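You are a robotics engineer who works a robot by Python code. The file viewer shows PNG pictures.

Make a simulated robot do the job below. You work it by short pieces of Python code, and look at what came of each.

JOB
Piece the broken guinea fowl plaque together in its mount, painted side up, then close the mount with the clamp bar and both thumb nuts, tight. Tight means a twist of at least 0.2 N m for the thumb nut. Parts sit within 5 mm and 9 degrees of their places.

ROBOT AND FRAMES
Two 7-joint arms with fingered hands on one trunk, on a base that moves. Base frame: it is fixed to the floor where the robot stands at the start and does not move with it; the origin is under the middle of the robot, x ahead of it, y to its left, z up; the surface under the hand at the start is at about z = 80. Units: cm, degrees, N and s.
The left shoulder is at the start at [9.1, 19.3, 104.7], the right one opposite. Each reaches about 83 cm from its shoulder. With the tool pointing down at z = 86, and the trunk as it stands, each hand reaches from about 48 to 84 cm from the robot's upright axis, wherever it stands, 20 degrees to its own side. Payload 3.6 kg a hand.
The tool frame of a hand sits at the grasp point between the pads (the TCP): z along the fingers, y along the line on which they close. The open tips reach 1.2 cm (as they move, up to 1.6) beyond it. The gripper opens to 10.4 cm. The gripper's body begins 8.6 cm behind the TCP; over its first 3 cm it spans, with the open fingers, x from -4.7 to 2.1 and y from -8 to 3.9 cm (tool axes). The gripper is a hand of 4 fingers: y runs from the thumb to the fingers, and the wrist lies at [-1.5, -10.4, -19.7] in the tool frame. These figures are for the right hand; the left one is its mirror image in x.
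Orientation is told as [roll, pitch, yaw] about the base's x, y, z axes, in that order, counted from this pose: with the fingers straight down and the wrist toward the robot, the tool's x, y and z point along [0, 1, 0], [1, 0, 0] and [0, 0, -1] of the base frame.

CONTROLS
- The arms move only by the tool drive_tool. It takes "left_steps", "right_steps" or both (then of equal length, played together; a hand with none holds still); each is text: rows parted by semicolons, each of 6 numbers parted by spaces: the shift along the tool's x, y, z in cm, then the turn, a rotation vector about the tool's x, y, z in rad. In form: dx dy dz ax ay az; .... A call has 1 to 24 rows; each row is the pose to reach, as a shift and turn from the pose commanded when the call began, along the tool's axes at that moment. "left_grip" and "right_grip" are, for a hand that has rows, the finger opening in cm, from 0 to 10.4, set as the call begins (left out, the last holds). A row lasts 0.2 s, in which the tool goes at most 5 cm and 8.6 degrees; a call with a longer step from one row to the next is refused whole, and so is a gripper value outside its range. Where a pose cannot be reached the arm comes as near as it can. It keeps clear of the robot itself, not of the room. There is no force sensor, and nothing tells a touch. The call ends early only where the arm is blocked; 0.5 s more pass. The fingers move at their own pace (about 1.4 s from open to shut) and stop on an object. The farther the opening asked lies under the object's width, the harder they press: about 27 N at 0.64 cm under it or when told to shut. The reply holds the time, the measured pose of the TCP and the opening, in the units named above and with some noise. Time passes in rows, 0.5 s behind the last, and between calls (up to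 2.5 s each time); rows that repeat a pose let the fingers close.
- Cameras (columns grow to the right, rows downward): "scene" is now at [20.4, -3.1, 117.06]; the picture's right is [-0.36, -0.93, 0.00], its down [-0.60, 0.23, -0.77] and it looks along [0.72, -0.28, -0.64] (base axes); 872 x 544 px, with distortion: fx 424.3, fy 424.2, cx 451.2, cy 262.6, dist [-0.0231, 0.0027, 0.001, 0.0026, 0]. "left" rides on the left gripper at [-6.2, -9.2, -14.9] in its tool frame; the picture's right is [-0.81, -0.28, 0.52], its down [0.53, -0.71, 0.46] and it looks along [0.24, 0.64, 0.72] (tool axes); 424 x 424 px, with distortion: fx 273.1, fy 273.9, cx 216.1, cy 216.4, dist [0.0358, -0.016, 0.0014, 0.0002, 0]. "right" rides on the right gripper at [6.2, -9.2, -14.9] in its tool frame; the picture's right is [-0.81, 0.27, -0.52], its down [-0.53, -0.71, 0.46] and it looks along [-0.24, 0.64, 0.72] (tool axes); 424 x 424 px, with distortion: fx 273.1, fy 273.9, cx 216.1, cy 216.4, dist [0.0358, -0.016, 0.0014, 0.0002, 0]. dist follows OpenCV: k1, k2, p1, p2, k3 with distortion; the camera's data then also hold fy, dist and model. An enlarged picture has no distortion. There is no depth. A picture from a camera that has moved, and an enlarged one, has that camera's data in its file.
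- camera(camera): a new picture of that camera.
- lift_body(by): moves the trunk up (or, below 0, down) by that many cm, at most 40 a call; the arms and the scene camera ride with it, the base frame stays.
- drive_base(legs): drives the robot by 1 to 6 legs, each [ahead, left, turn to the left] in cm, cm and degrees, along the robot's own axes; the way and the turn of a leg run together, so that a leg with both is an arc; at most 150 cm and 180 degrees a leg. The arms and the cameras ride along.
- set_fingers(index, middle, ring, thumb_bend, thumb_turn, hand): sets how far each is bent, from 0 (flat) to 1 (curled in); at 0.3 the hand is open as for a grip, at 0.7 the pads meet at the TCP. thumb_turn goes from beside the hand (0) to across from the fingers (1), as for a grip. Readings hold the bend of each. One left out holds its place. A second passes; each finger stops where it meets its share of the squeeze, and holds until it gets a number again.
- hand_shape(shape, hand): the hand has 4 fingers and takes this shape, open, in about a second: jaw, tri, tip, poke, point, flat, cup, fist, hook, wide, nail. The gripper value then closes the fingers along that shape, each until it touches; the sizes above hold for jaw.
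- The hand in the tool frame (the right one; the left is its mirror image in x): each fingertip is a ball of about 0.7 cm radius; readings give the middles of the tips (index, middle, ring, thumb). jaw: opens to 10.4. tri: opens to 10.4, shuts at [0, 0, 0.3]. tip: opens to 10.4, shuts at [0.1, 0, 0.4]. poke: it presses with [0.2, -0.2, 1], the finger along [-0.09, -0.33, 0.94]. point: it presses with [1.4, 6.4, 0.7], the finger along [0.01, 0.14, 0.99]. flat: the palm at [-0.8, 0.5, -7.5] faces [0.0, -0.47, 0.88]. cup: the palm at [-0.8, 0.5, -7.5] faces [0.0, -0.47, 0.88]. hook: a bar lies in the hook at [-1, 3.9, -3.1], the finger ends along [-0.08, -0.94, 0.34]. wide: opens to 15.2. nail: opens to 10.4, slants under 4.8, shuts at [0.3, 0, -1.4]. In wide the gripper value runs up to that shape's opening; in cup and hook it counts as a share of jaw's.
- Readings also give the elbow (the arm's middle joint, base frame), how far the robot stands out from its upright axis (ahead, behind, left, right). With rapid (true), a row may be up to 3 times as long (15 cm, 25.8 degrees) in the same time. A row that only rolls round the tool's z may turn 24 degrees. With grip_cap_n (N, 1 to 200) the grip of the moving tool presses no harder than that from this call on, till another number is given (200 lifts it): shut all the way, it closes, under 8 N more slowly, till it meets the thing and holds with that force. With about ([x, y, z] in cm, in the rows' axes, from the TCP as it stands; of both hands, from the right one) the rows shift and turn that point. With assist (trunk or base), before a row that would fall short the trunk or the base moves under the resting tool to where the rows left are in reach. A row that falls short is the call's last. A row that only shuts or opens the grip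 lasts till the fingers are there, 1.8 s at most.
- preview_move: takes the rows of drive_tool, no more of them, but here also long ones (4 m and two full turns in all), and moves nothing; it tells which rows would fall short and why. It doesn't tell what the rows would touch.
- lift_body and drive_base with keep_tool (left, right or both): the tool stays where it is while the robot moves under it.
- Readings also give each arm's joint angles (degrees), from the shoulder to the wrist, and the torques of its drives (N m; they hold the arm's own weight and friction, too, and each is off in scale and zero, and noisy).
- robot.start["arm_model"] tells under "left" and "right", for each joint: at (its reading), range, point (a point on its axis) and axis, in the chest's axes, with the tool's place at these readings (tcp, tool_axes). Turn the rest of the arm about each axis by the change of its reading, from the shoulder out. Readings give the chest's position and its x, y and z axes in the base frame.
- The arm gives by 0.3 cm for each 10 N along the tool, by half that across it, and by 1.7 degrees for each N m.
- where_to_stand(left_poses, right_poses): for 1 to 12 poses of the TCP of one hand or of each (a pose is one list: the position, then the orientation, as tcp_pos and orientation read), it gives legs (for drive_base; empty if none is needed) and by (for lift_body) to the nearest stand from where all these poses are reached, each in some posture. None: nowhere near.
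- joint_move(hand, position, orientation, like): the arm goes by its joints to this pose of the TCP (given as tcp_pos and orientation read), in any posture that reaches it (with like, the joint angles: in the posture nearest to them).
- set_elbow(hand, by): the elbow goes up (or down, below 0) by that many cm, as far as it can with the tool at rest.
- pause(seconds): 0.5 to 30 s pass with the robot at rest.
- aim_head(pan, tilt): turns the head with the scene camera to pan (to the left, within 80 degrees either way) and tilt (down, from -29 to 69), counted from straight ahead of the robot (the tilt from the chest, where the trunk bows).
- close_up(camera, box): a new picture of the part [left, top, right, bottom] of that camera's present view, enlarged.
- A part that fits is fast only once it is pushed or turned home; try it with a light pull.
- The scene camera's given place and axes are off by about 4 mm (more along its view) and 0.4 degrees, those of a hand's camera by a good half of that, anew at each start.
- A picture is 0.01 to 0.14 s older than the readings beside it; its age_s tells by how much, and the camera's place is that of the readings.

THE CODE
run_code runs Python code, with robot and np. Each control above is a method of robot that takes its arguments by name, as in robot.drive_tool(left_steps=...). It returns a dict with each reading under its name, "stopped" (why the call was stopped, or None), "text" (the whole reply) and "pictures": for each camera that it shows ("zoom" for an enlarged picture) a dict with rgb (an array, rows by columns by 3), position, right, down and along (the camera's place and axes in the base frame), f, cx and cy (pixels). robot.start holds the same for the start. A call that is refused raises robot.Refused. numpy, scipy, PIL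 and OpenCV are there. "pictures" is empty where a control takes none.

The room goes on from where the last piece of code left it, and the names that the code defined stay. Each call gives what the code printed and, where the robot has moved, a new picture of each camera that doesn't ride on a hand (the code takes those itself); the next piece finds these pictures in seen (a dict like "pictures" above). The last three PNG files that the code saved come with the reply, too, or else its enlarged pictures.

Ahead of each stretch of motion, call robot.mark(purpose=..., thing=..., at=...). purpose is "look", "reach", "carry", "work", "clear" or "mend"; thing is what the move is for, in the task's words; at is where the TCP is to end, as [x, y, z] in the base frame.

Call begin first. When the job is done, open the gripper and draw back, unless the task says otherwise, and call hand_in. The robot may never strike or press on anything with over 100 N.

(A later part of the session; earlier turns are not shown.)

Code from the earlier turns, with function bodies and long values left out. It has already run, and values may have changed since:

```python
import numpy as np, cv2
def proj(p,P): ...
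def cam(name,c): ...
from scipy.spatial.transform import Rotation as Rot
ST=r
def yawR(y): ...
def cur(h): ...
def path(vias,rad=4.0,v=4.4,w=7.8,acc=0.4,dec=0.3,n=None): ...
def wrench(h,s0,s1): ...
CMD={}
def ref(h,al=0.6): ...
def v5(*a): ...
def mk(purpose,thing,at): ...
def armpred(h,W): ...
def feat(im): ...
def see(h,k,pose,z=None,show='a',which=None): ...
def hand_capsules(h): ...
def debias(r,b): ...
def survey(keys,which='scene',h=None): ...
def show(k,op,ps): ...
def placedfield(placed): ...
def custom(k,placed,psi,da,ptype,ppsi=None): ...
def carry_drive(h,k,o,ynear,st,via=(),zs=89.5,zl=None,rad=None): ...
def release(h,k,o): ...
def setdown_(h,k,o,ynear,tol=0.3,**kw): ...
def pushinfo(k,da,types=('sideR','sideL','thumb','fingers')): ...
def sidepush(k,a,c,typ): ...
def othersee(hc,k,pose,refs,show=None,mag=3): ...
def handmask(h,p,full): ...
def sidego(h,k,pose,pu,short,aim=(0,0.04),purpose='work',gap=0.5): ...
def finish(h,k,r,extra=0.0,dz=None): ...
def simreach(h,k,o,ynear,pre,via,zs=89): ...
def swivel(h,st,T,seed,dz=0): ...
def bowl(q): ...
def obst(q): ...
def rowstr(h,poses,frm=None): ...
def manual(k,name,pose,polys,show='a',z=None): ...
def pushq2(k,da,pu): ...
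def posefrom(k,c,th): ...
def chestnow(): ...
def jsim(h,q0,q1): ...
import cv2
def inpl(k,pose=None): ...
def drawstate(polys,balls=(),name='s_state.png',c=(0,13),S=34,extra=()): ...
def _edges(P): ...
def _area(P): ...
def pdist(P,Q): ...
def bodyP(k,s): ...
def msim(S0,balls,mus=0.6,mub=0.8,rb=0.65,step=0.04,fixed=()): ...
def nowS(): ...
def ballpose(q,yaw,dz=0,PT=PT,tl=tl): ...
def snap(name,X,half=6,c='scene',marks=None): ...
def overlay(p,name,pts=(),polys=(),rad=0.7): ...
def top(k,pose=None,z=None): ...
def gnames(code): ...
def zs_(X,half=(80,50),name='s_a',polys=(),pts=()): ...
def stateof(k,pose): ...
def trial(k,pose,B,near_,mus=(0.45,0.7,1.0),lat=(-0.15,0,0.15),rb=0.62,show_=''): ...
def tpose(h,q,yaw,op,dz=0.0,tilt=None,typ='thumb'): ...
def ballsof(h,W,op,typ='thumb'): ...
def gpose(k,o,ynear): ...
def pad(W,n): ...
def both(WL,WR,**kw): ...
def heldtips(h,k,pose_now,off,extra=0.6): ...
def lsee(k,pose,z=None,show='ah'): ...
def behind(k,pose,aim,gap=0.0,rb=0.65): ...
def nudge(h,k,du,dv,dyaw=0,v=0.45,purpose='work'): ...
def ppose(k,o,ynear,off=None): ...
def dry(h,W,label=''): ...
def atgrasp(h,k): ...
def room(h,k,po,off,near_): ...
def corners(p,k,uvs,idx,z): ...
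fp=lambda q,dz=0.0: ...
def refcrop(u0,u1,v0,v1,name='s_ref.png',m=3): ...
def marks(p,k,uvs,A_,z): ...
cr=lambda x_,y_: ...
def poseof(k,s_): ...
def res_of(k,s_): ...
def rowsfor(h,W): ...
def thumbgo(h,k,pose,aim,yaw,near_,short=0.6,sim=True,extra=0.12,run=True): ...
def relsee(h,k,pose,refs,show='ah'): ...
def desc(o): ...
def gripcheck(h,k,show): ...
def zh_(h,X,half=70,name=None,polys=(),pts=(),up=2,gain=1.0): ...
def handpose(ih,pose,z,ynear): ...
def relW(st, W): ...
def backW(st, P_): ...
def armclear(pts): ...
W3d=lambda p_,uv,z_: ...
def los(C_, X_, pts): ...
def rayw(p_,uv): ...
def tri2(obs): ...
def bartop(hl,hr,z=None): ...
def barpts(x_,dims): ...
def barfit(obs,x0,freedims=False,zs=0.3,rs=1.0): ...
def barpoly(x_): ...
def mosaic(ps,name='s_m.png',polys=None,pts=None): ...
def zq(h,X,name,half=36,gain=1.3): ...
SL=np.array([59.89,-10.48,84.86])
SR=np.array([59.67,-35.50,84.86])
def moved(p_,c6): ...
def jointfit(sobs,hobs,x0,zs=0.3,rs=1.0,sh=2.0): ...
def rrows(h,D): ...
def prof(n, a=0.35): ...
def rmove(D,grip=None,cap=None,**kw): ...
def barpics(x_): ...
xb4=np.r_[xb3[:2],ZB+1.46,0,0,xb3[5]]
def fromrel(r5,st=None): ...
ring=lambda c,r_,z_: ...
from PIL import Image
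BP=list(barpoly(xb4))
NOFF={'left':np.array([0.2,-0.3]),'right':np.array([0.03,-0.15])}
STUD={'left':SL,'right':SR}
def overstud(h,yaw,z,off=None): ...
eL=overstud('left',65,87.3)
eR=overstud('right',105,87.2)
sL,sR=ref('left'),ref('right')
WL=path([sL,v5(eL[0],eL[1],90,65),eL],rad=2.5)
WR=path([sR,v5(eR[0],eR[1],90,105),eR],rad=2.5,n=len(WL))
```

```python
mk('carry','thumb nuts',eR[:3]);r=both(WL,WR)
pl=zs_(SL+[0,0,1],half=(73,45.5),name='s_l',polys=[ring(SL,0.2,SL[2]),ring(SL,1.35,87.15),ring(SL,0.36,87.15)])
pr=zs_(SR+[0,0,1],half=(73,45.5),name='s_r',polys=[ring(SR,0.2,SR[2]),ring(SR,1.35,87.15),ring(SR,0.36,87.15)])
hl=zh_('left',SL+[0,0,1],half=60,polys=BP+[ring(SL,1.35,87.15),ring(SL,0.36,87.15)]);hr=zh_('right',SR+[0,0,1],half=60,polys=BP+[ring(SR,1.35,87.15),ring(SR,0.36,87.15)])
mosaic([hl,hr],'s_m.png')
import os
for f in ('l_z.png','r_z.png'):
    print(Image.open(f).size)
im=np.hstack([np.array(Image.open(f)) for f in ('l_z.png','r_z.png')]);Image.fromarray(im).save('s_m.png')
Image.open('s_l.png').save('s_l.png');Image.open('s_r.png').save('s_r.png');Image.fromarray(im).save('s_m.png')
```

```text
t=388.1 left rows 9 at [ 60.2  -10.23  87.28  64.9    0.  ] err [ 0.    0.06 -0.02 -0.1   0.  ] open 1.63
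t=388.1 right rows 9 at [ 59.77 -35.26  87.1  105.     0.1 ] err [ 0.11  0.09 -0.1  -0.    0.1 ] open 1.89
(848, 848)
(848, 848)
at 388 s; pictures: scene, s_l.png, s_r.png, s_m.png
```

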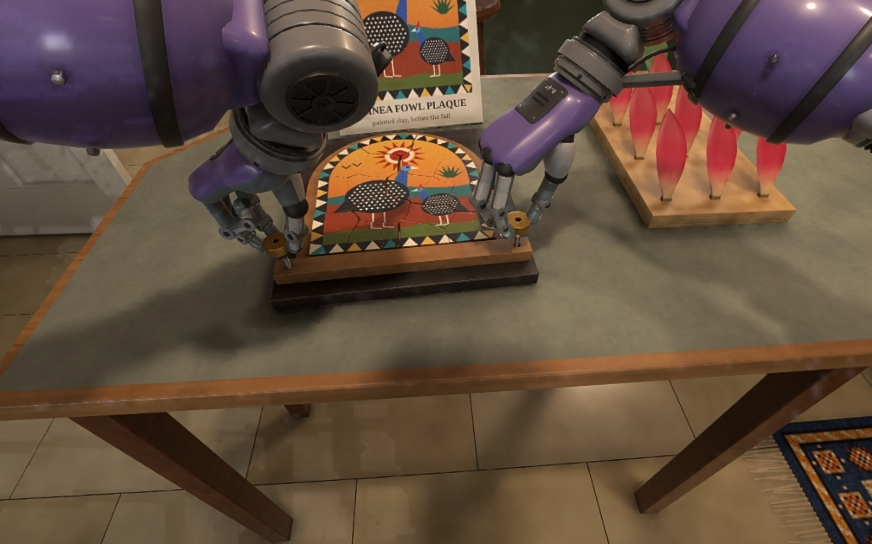

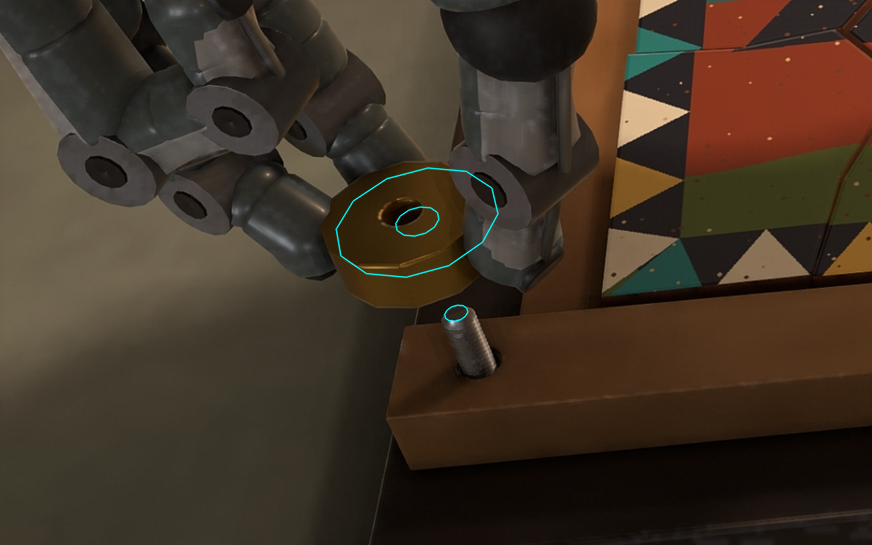

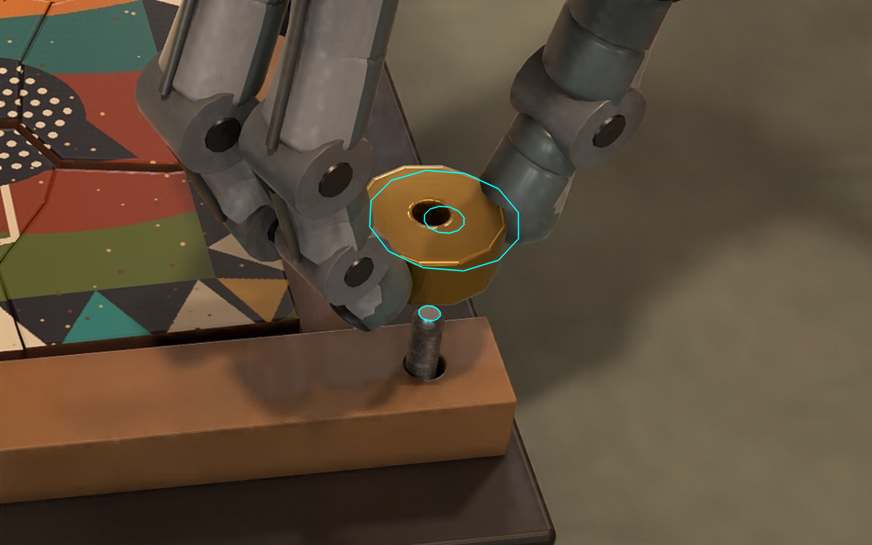

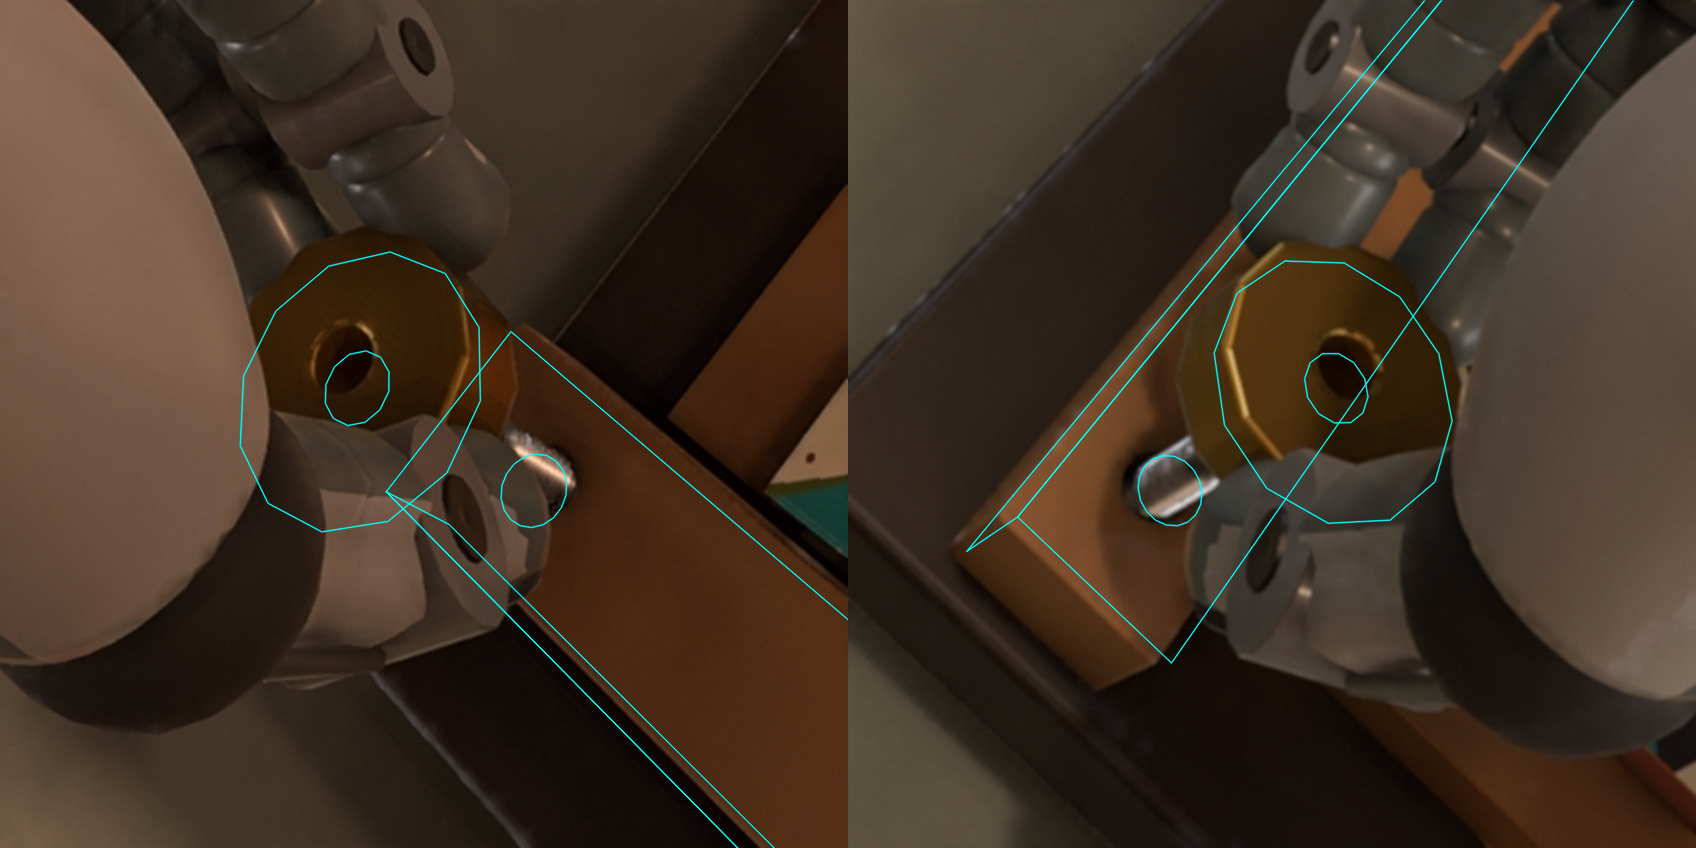

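```python
XL,e1=tri2([(pl,(399,213)),(hl,(335,365))]);XR,e2=tri2([(pr,(430,213)),(hr,(515,366))])
print(XL,e1,XL-SL);print(XR,e2,XR-SR)
for h,X in (('left',XL),('right',XR)):
    p_,R_=cur(h);print(h,'nut in tool',(R_.T@(X-p_)).round(2))
pl2=zs_(XL,half=(73,45.5),name='s_l');pr2=zs_(XR,half=(73,45.5),name='s_r')
def crop(p_,X,hw=130,up=3,gain=1.0,polys=()):
    uv=proj(p_,np.array(X,float));x0,y0=int(uv[0]-hw),int(uv[1]-hw);x0=max(0,min(x0,p_['rgb'].shape[1]-2*hw));y0=max(0,min(y0,p_['rgb'].shape[0]-2*hw))
    q=dict(p_);im=cv2.resize(np.ascontiguousarray(p_['rgb'][y0:y0+2*hw,x0:x0+2*hw]),None,fx=up,fy=up,interpolation=cv2.INTER_CUBIC);q['rgb']=(255*(im/255.)**(1/gain)).astype(np.uint8)
    for k_ in ('f','fy'):
        if k_ in q and q[k_] is not None: q[k_]=q[k_]*up
    q['cx']=(q['cx']-x0+0.5)*up-0.5;q['cy']=(q['cy']-y0+0.5)*up-0.5;return q
cl=crop(pl2,XL-[0,0,0.7],gain=1.5);cr=crop(pr2,XR-[0,0,0.7],gain=1.2)
mosaic([cl,cr],'s_m.png',polys=[ring(X,r_,X[2]-dz) for X in (XL,XR) for r_,dz in ((1.33,0),(0.38,0),(1.33,1.0))])
```

```text
[ 59.92941158 -10.24063992  87.32740371] 0.01207930472107416 [0.03941158 0.23936008 2.46740371]
[ 59.71239782 -35.22916323  87.3125949 ] 0.021508532404118437 [0.04239782 0.27083677 2.4525949 ]
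left nut in tool [ 0.24 -0.12 -0.05]
right nut in tool [ 0.05  0.04 -0.21]
at 388 s; pictures: s_l.png, s_r.png, s_m.png
```

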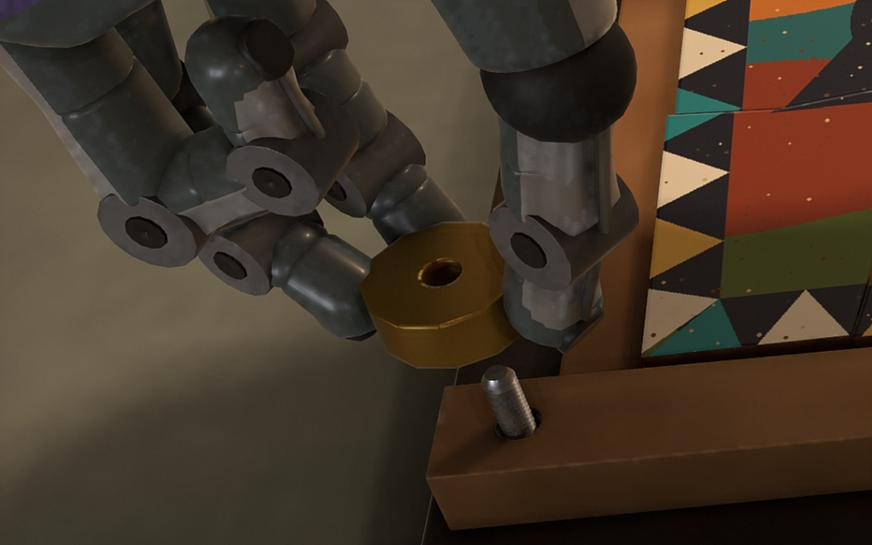

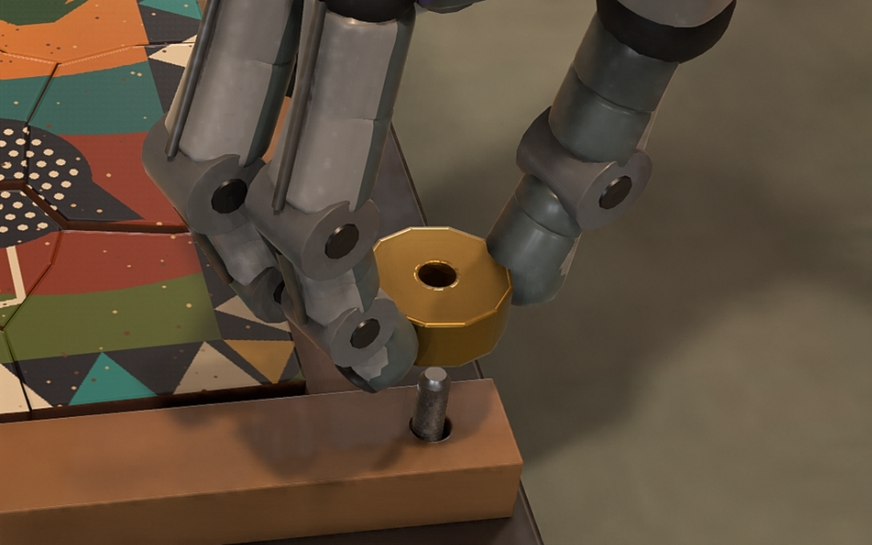

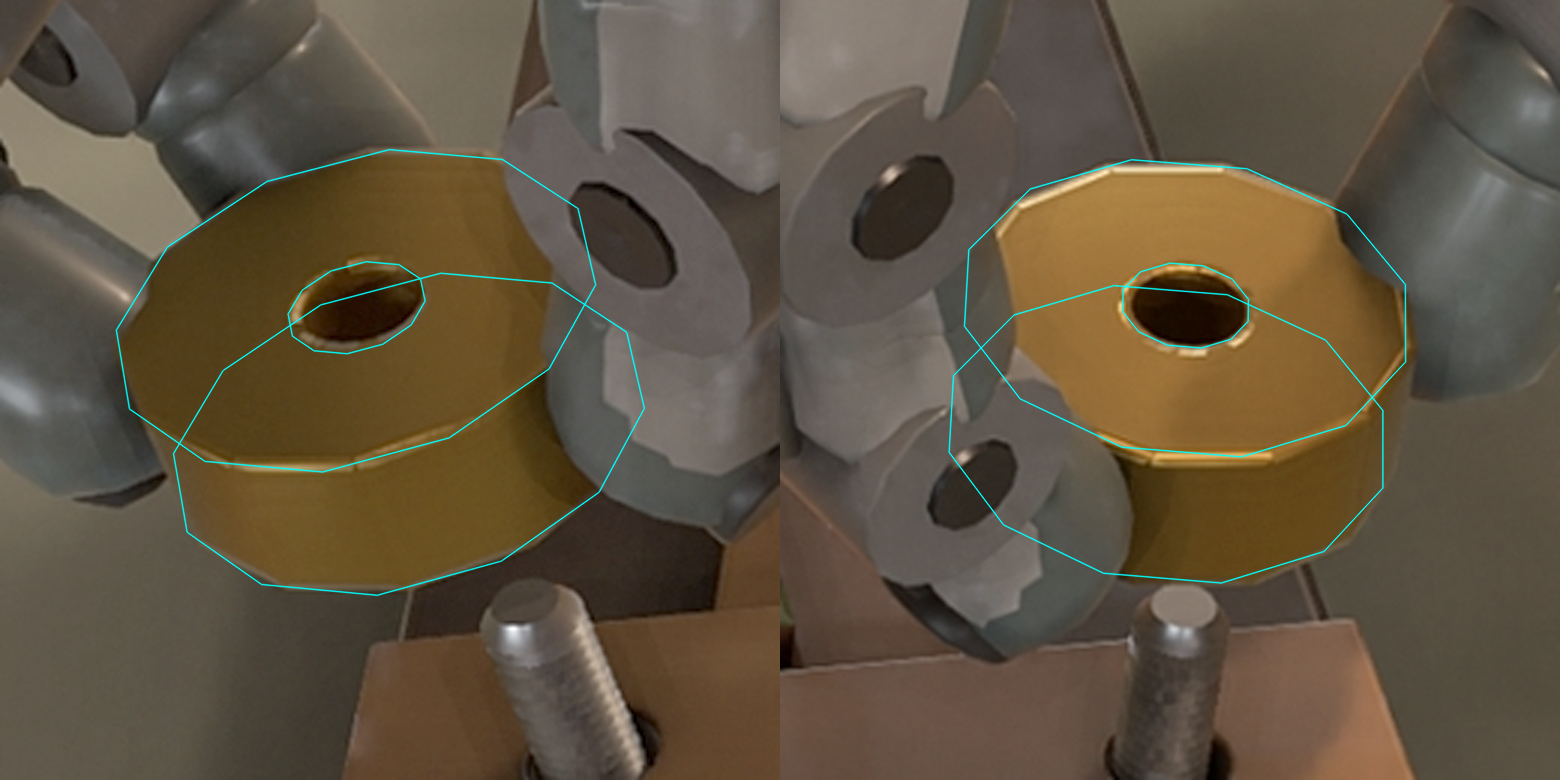

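```python
def shiftp(p_,du,dv):
    q=dict(p_);q['cx']=p_['cx']+du;q['cy']=p_['cy']+dv;return q
hl2=shiftp(hl,10,-8);hr2=shiftp(hr,-12,-3)
cl=crop(pl2,XL-[0,0,0.5],hw=100,up=4,gain=1.6);cr=crop(pr2,XR-[0,0,0.5],hw=100,up=4,gain=1.2)
dl=crop(hl2,XL-[0,0,0.5],hw=200,up=2,gain=1.8);dr=crop(hr2,XR-[0,0,0.5],hw=200,up=2,gain=1.6)
Image.fromarray(np.hstack([cl['rgb'],dl['rgb']])).save('s_l.png');Image.fromarray(np.hstack([cr['rgb'],dr['rgb']])).save('s_r.png')
```

```text
at 388 s; pictures: s_l.png, s_r.png
```

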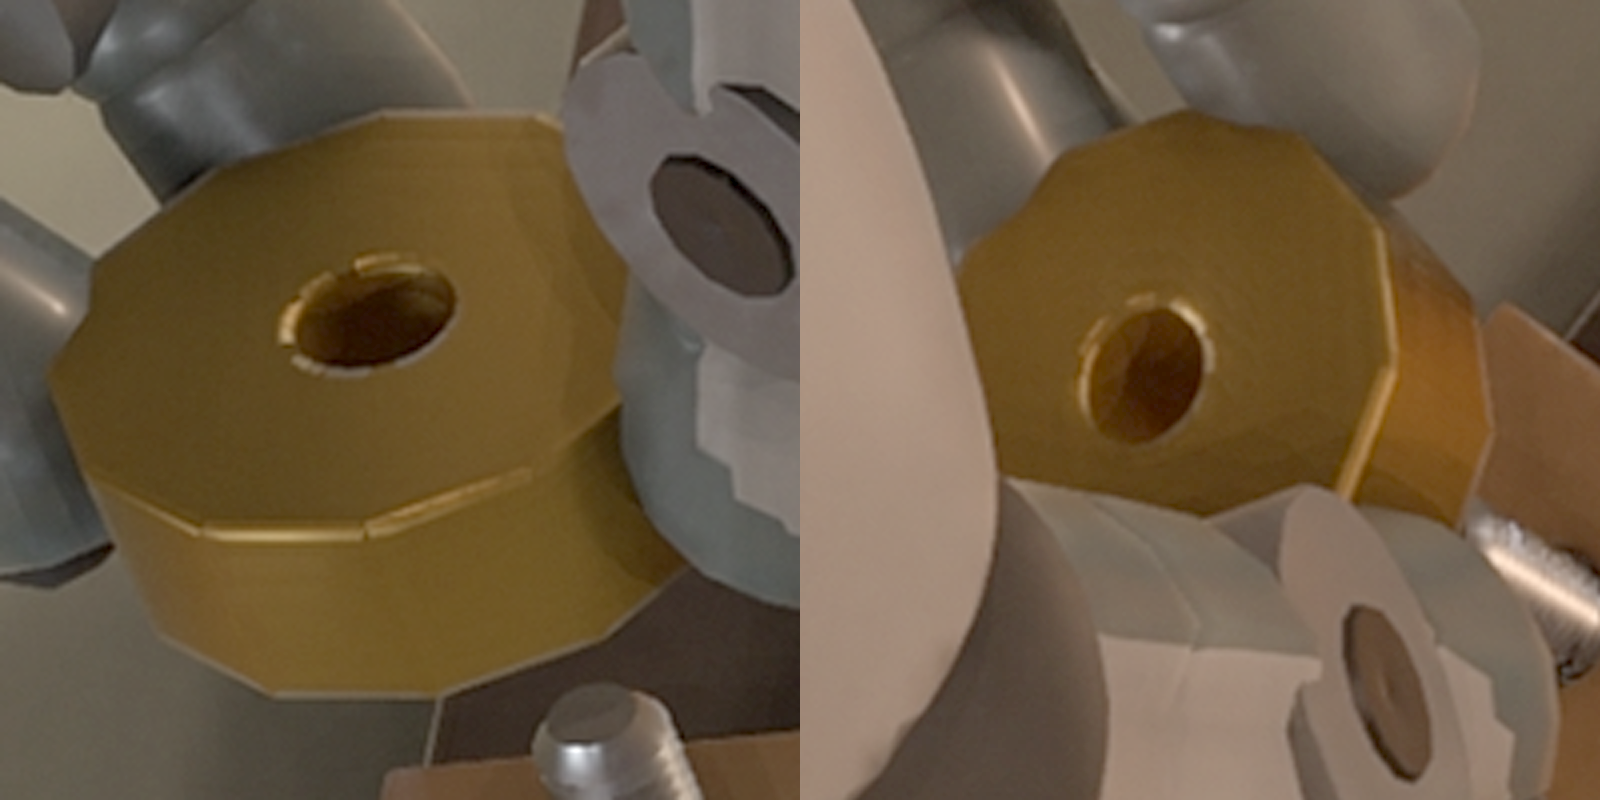

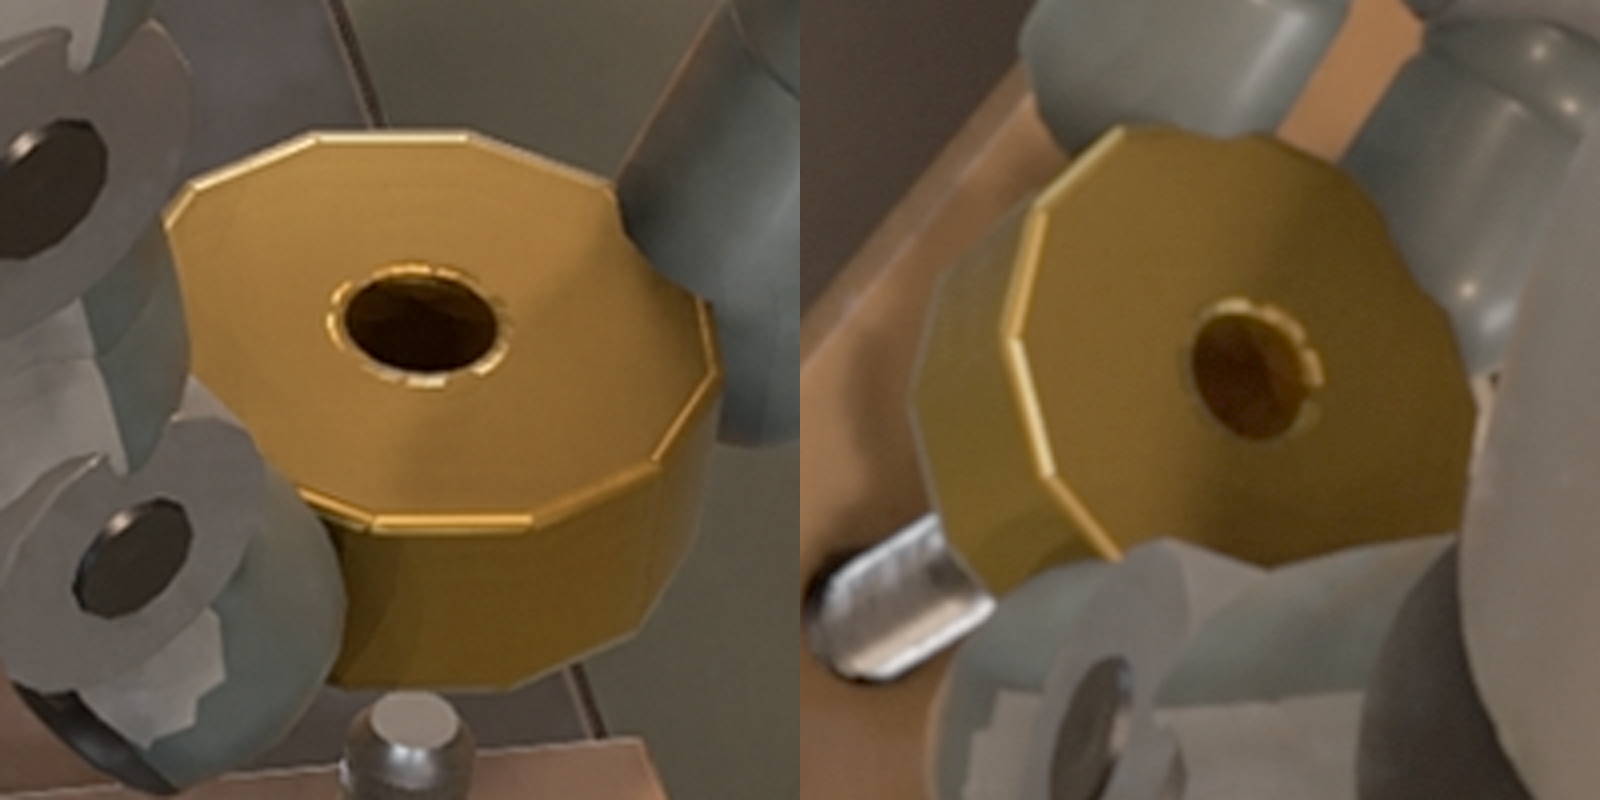

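```python
from scipy.optimize import least_squares
def nutpts(x,r_=1.35,h_=1.0,dz=0.03):
    a=np.radians(x[5]+np.arange(12)*30);Rm=Rot.from_rotvec(np.radians([x[3],x[4],0])).as_matrix()
    T=np.c_[r_*np.cos(a),r_*np.sin(a),np.full(12,-dz)];B=T.copy();B[:,2]=-h_+dz
    return x[:3]+T@Rm.T,x[:3]+B@Rm.T,Rm[:,2]
def fitnut(X0,obs):
    def res(x):
        T,B,_=nutpts(x,x[6],x[7]);o=[]
        for p_,top,bot,hc in obs:
            for Pn,uvs in ((T,top),(B,bot)):
                U=np.array([proj(p_,q) for q in Pn])
                for uv in uvs:
                    d=U-uv;o+=list(d[np.argmin((d**2).sum(1))])
            o+=list(proj(p_,x[:3])-hc)
        return np.array(o)
    best=min((least_squares(res,np.r_[X0,0,0,ph,1.35,1.0],loss='soft_l1',f_scale=3) for ph in (0,10,20)),key=lambda r_:r_.cost)
    x=best.x;ax=nutpts(x)[2];print(x.round(2),'rms',np.sqrt((best.fun**2).mean()).round(1),'bottom',(x[:3]-1.6*ax).round(2));return x
xl=fitnut(XL,[(cl,[(380,113),(548,113),(215,170),(92,263),(50,375),(88,472),(203,535),(367,535)],[(158,632),(272,694),(438,695),(605,635)],(369,316)),(dl,[(390,112),(497,133),(262,150),(583,228),(596,368)],[(674,303),(692,432)],(345,371))])
xr=fitnut(XR,[(cr,[(312,132),(470,132),(188,184),(612,187),(722,372),(660,468),(533,526),(372,527)],[(510,689),(638,632)],(421,324)),(dr,[(318,127),(232,205),(205,342),(242,478),(677,410)],[(135,280),(112,410),(148,548)],(455,371))])
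print('stud tips seen',W3d(cl,(591,714),84.86),W3d(cr,(414,720),84.86),SL,SR)
```

```text
[ 59.9  -10.29  87.39   0.21   0.59   6.95   1.35   1.02] rms 2.9 bottom [ 59.88 -10.28  85.79]
[ 59.71 -35.25  87.3   -0.92  -0.41   7.1    1.35   1.04] rms 3.0 bottom [ 59.72 -35.28  85.7 ]
stud tips seen [ 59.91909431 -10.47624099  84.86      ] [ 59.68411139 -35.49684819  84.86      ] [ 59.89 -10.48  84.86] [ 59.67 -35.5   84.86]
at 388 s; pictures: none, as the robot has not moved
```

```python
s0=dict(ST)
def nudge(h,d):
    c0=CMD[h].copy();d=np.array(d,float);return np.array([c0+np.r_[x_,0,0] for x_ in d])
WL=nudge('left',[[0.04,-0.20,-0.35],[0.04,-0.20,-0.65],[0.04,-0.20,-0.92],[0.04,-0.20,-1.15]])
WR=nudge('right',[[-0.04,-0.22,-0.3],[-0.04,-0.22,-0.58],[-0.04,-0.22,-0.84],[-0.04,-0.22,-1.06]])
mk('carry','thumb nuts',WR[-1][:3]);r=both(WL,WR,al=0)
for h in ('left','right'): print(h,wrench(h,s0,ST).round(1),ST[h+'_fingertips'])
def look2(zl=86.3,zr=86.3,name='s_m.png',ov=True):
    ps=[]
    for Sx,z_,g_,nm in ((SL,zl,1.6,'s_l'),(SR,zr,1.2,'s_r')):
        p_=zs_(np.r_[Sx[:2],z_],half=(73,45.5),name=nm);os.remove(nm+'.png');ps.append(crop(p_,np.r_[Sx[:2],z_-0.9],hw=133,up=3,gain=g_))
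    mosaic(ps,name,polys=[ring(Sx,0.38,z_) for Sx,z_ in ((SL,zl),(SR,zr))] if ov else [])
    return ps
cl,cr=look2(86.24,86.24)
```

```text
t=389.4 left rows 4 at [ 60.29 -10.46  86.32  64.9    0.  ] err [ 0.05  0.03  0.17 -0.1   0.  ] open 1.63
t=389.4 right rows 4 at [ 59.69 -35.55  86.23 105.    -0.  ] err [ 0.07  0.02  0.09  0.   -0.  ] open 1.89
left [-0.2  0.3 -0.2] [[-0.9, 1.13, 0.38], [0.87, 1.39, 0.27], [2.48, -0.47, -6.5], [-0.12, -1.81, 0.25]]
right [ 0.4 -0.   0.6] [[0.92, 1.8, 0.37], [-0.89, 1.64, 0.42], [-2.57, -0.37, -6.52], [0.01, -1.71, 0.31]]
at 389 s; pictures: scene, s_m.png
```

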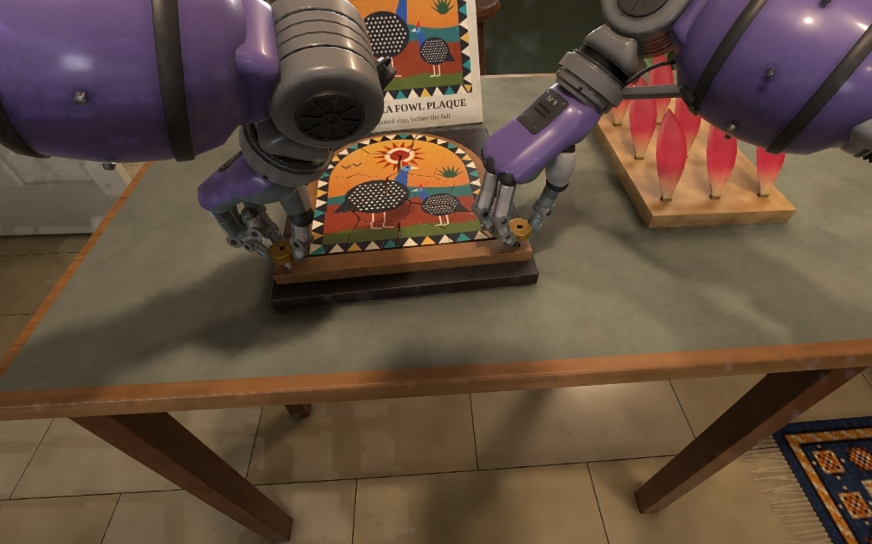

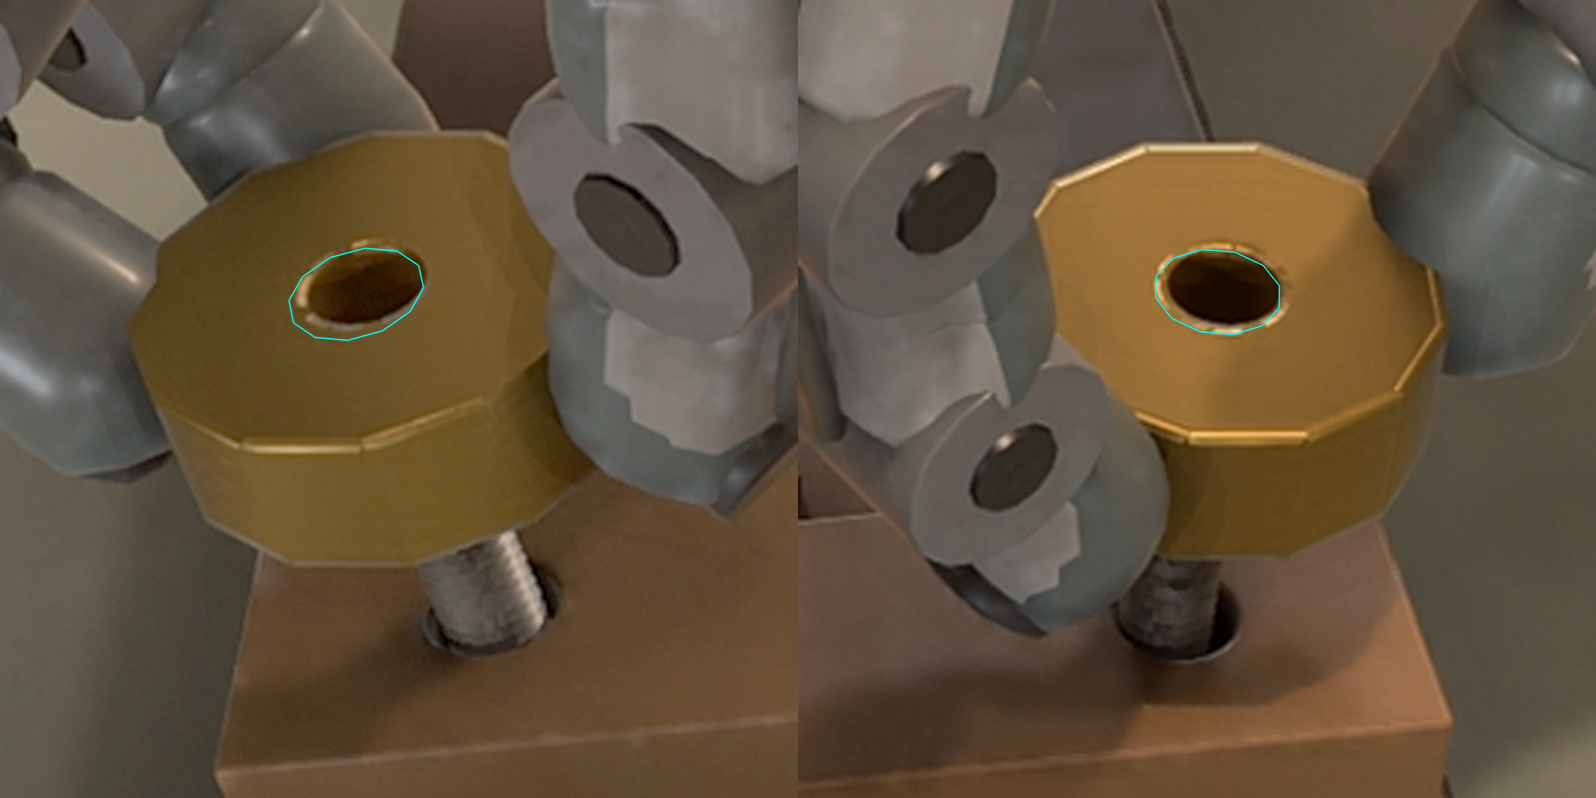

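```python
s1=dict(ST)
WL=nudge('left',[[0,0,-0.2],[0,0,-0.42]]);WR=nudge('right',[[0,0,-0.2],[0,0,-0.4]])
mk('work','thumb nuts',WR[-1][:3]);r=both(WL,WR,al=0)
for h in ('left','right'): print(h,wrench(h,s1,ST).round(1),ST[h+'_fingertips'])
SL=np.array([59.915,-10.478,84.86]);SR=np.array([59.68,-35.497,84.86]);STUD={'left':SL,'right':SR}
cl,cr=look2(85.88,85.86)
```

```text
t=390.3 left rows 2 at [ 60.2  -10.55  85.73  64.9    0.  ] err [-0.04 -0.06  0.   -0.1   0.  ] open 1.63
t=390.3 right rows 2 at [ 59.72 -35.64  85.83 105.    -0.  ] err [ 0.1  -0.07  0.09  0.   -0.  ] open 1.89
left [-0.4 -0.4  0.5] [[-0.9, 1.13, 0.38], [0.87, 1.39, 0.27], [2.48, -0.47, -6.5], [-0.12, -1.81, 0.25]]
right [-0.2  0.1 -0.2] [[0.92, 1.8, 0.37], [-0.89, 1.64, 0.42], [-2.57, -0.37, -6.52], [0.01, -1.71, 0.31]]
at 390 s; pictures: scene, s_m.png
```

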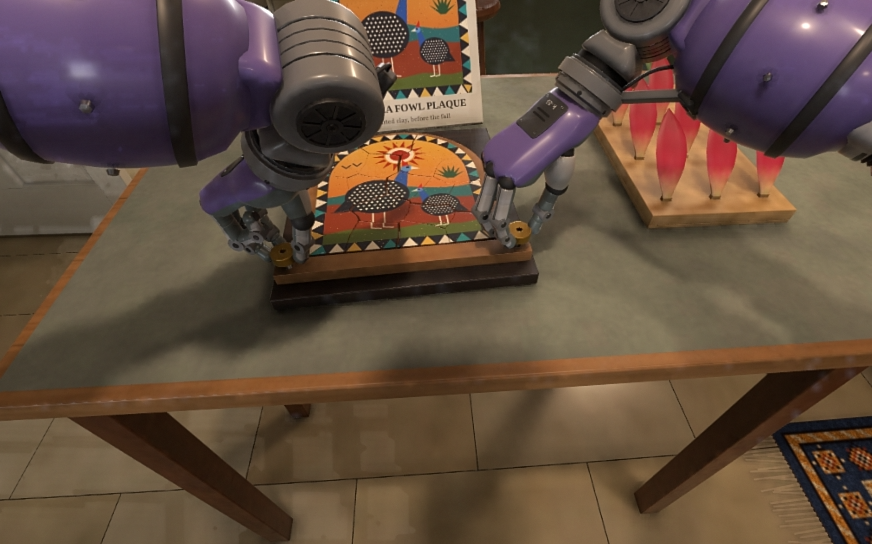

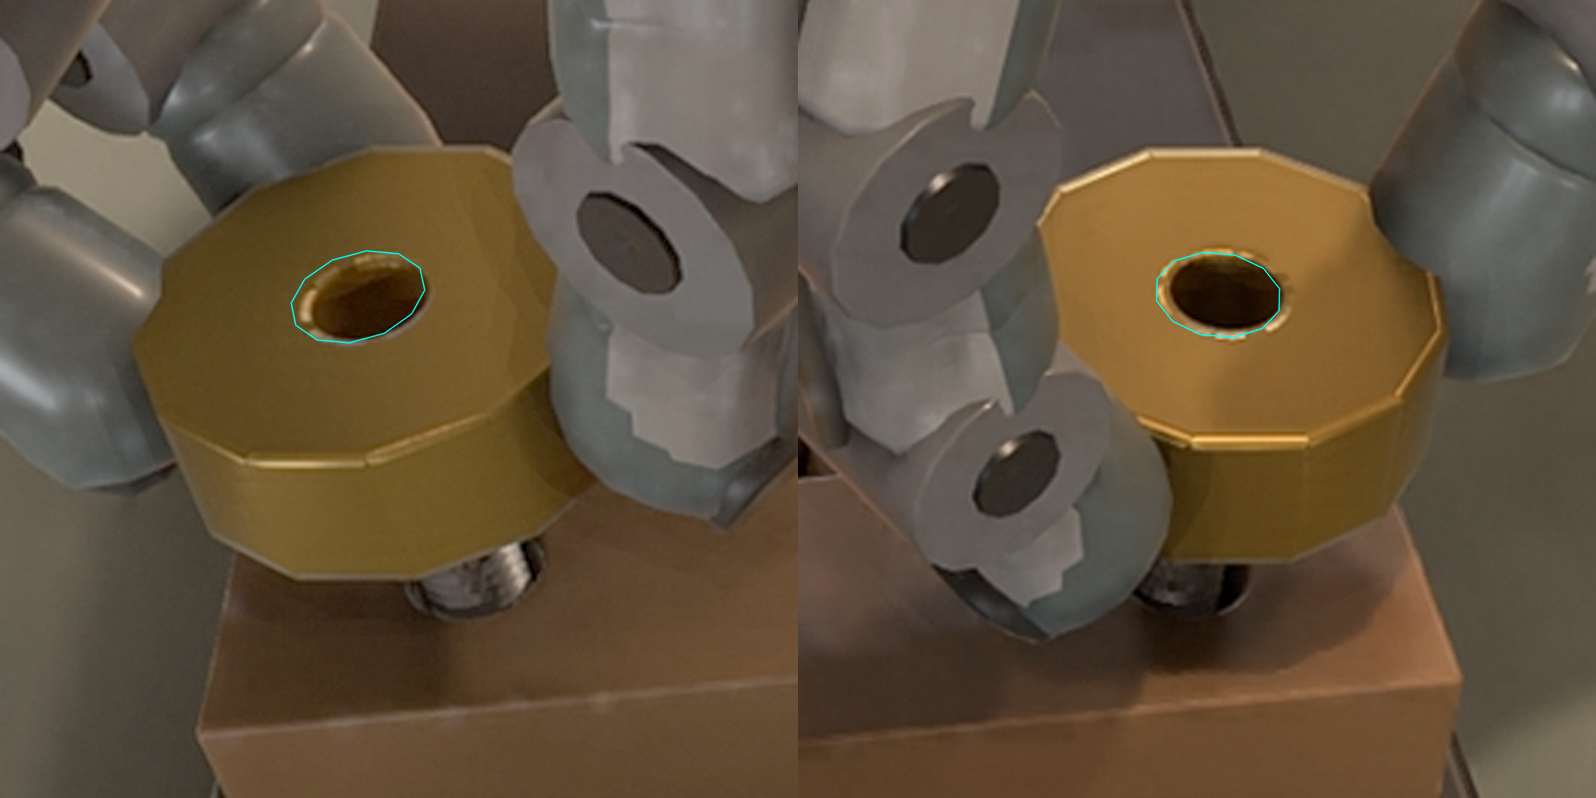

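```python
s2=dict(ST)
WL=nudge('left',[[0,0.02,-0.2],[0,0.03,-0.4]]);WR=nudge('right',[[0,0.01,-0.2],[0,0.02,-0.42]])
mk('work','thumb nuts',WR[-1][:3]);r=both(WL,WR,al=0)
for h in ('left','right'): print(h,wrench(h,s2,ST).round(1),ST[h+'_fingertips'])
cl,cr=look2(85.45,85.45)
```

```text
t=390.9 left rows 2 at [ 60.26 -10.26  85.42  64.9    0.  ] err [ 0.02  0.2   0.09 -0.1   0.  ] open 1.63
t=390.9 right rows 2 at [ 59.74 -35.58  85.45 105.    -0.  ] err [ 0.12 -0.03  0.13  0.   -0.  ] open 1.87
left [ 0.2  0.2 -0.9] [[-0.9, 1.13, 0.38], [0.87, 1.39, 0.27], [2.48, -0.47, -6.5], [-0.12, -1.81, 0.25]]
right [-0.3  0.2  1. ] [[0.77, 1.7, 0.43], [-0.89, 1.64, 0.42], [-2.57, -0.37, -6.52], [0.05, -1.73, 0.31]]
at 391 s; pictures: scene, s_m.png
```

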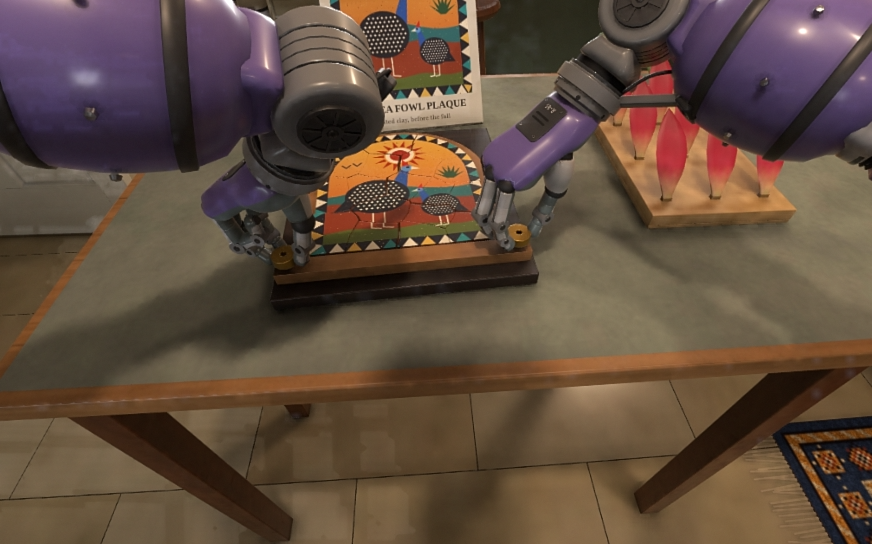

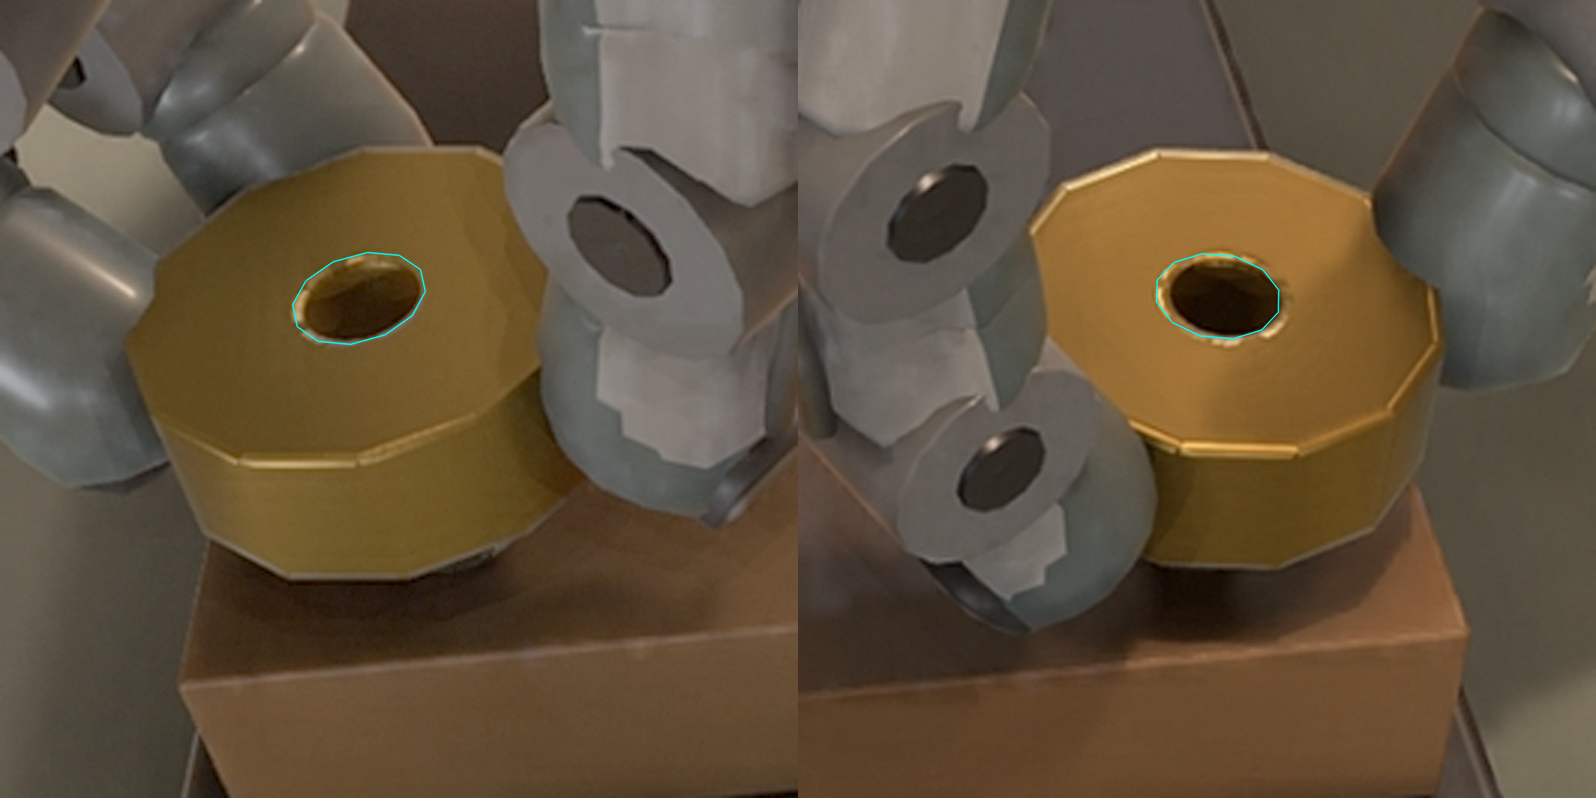

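```python
s3=dict(ST)
WL=nudge('left',[[0,0,-0.13],[0,0,-0.25]]);WR=nudge('right',[[0,0,-0.13],[0,0,-0.25]])
mk('work','thumb nuts',WR[-1][:3]);r=both(WL,WR,al=0)
for h in ('left','right'): print(h,wrench(h,s3,ST).round(1),ST[h+'_fingertips'])
cl,cr=look2(85.45,85.45)
```

```text
t=391.7 left rows 2 at [ 60.3  -10.33  85.16  64.9    0.  ] err [ 0.06  0.13  0.08 -0.1   0.  ] open 1.64
t=391.7 right rows 2 at [ 59.74 -35.59  85.28 105.     0.  ] err [ 0.12 -0.04  0.21  0.    0.  ] open 1.87
left [0.1 0.1 2.6] [[-0.9, 1.13, 0.38], [0.97, 1.34, 0.25], [2.48, -0.47, -6.5], [-0.12, -1.81, 0.25]]
right [1.  0.  3.4] [[0.77, 1.7, 0.43], [-0.89, 1.64, 0.42], [-2.57, -0.37, -6.52], [0.05, -1.73, 0.31]]
at 392 s; pictures: scene, s_m.png
```

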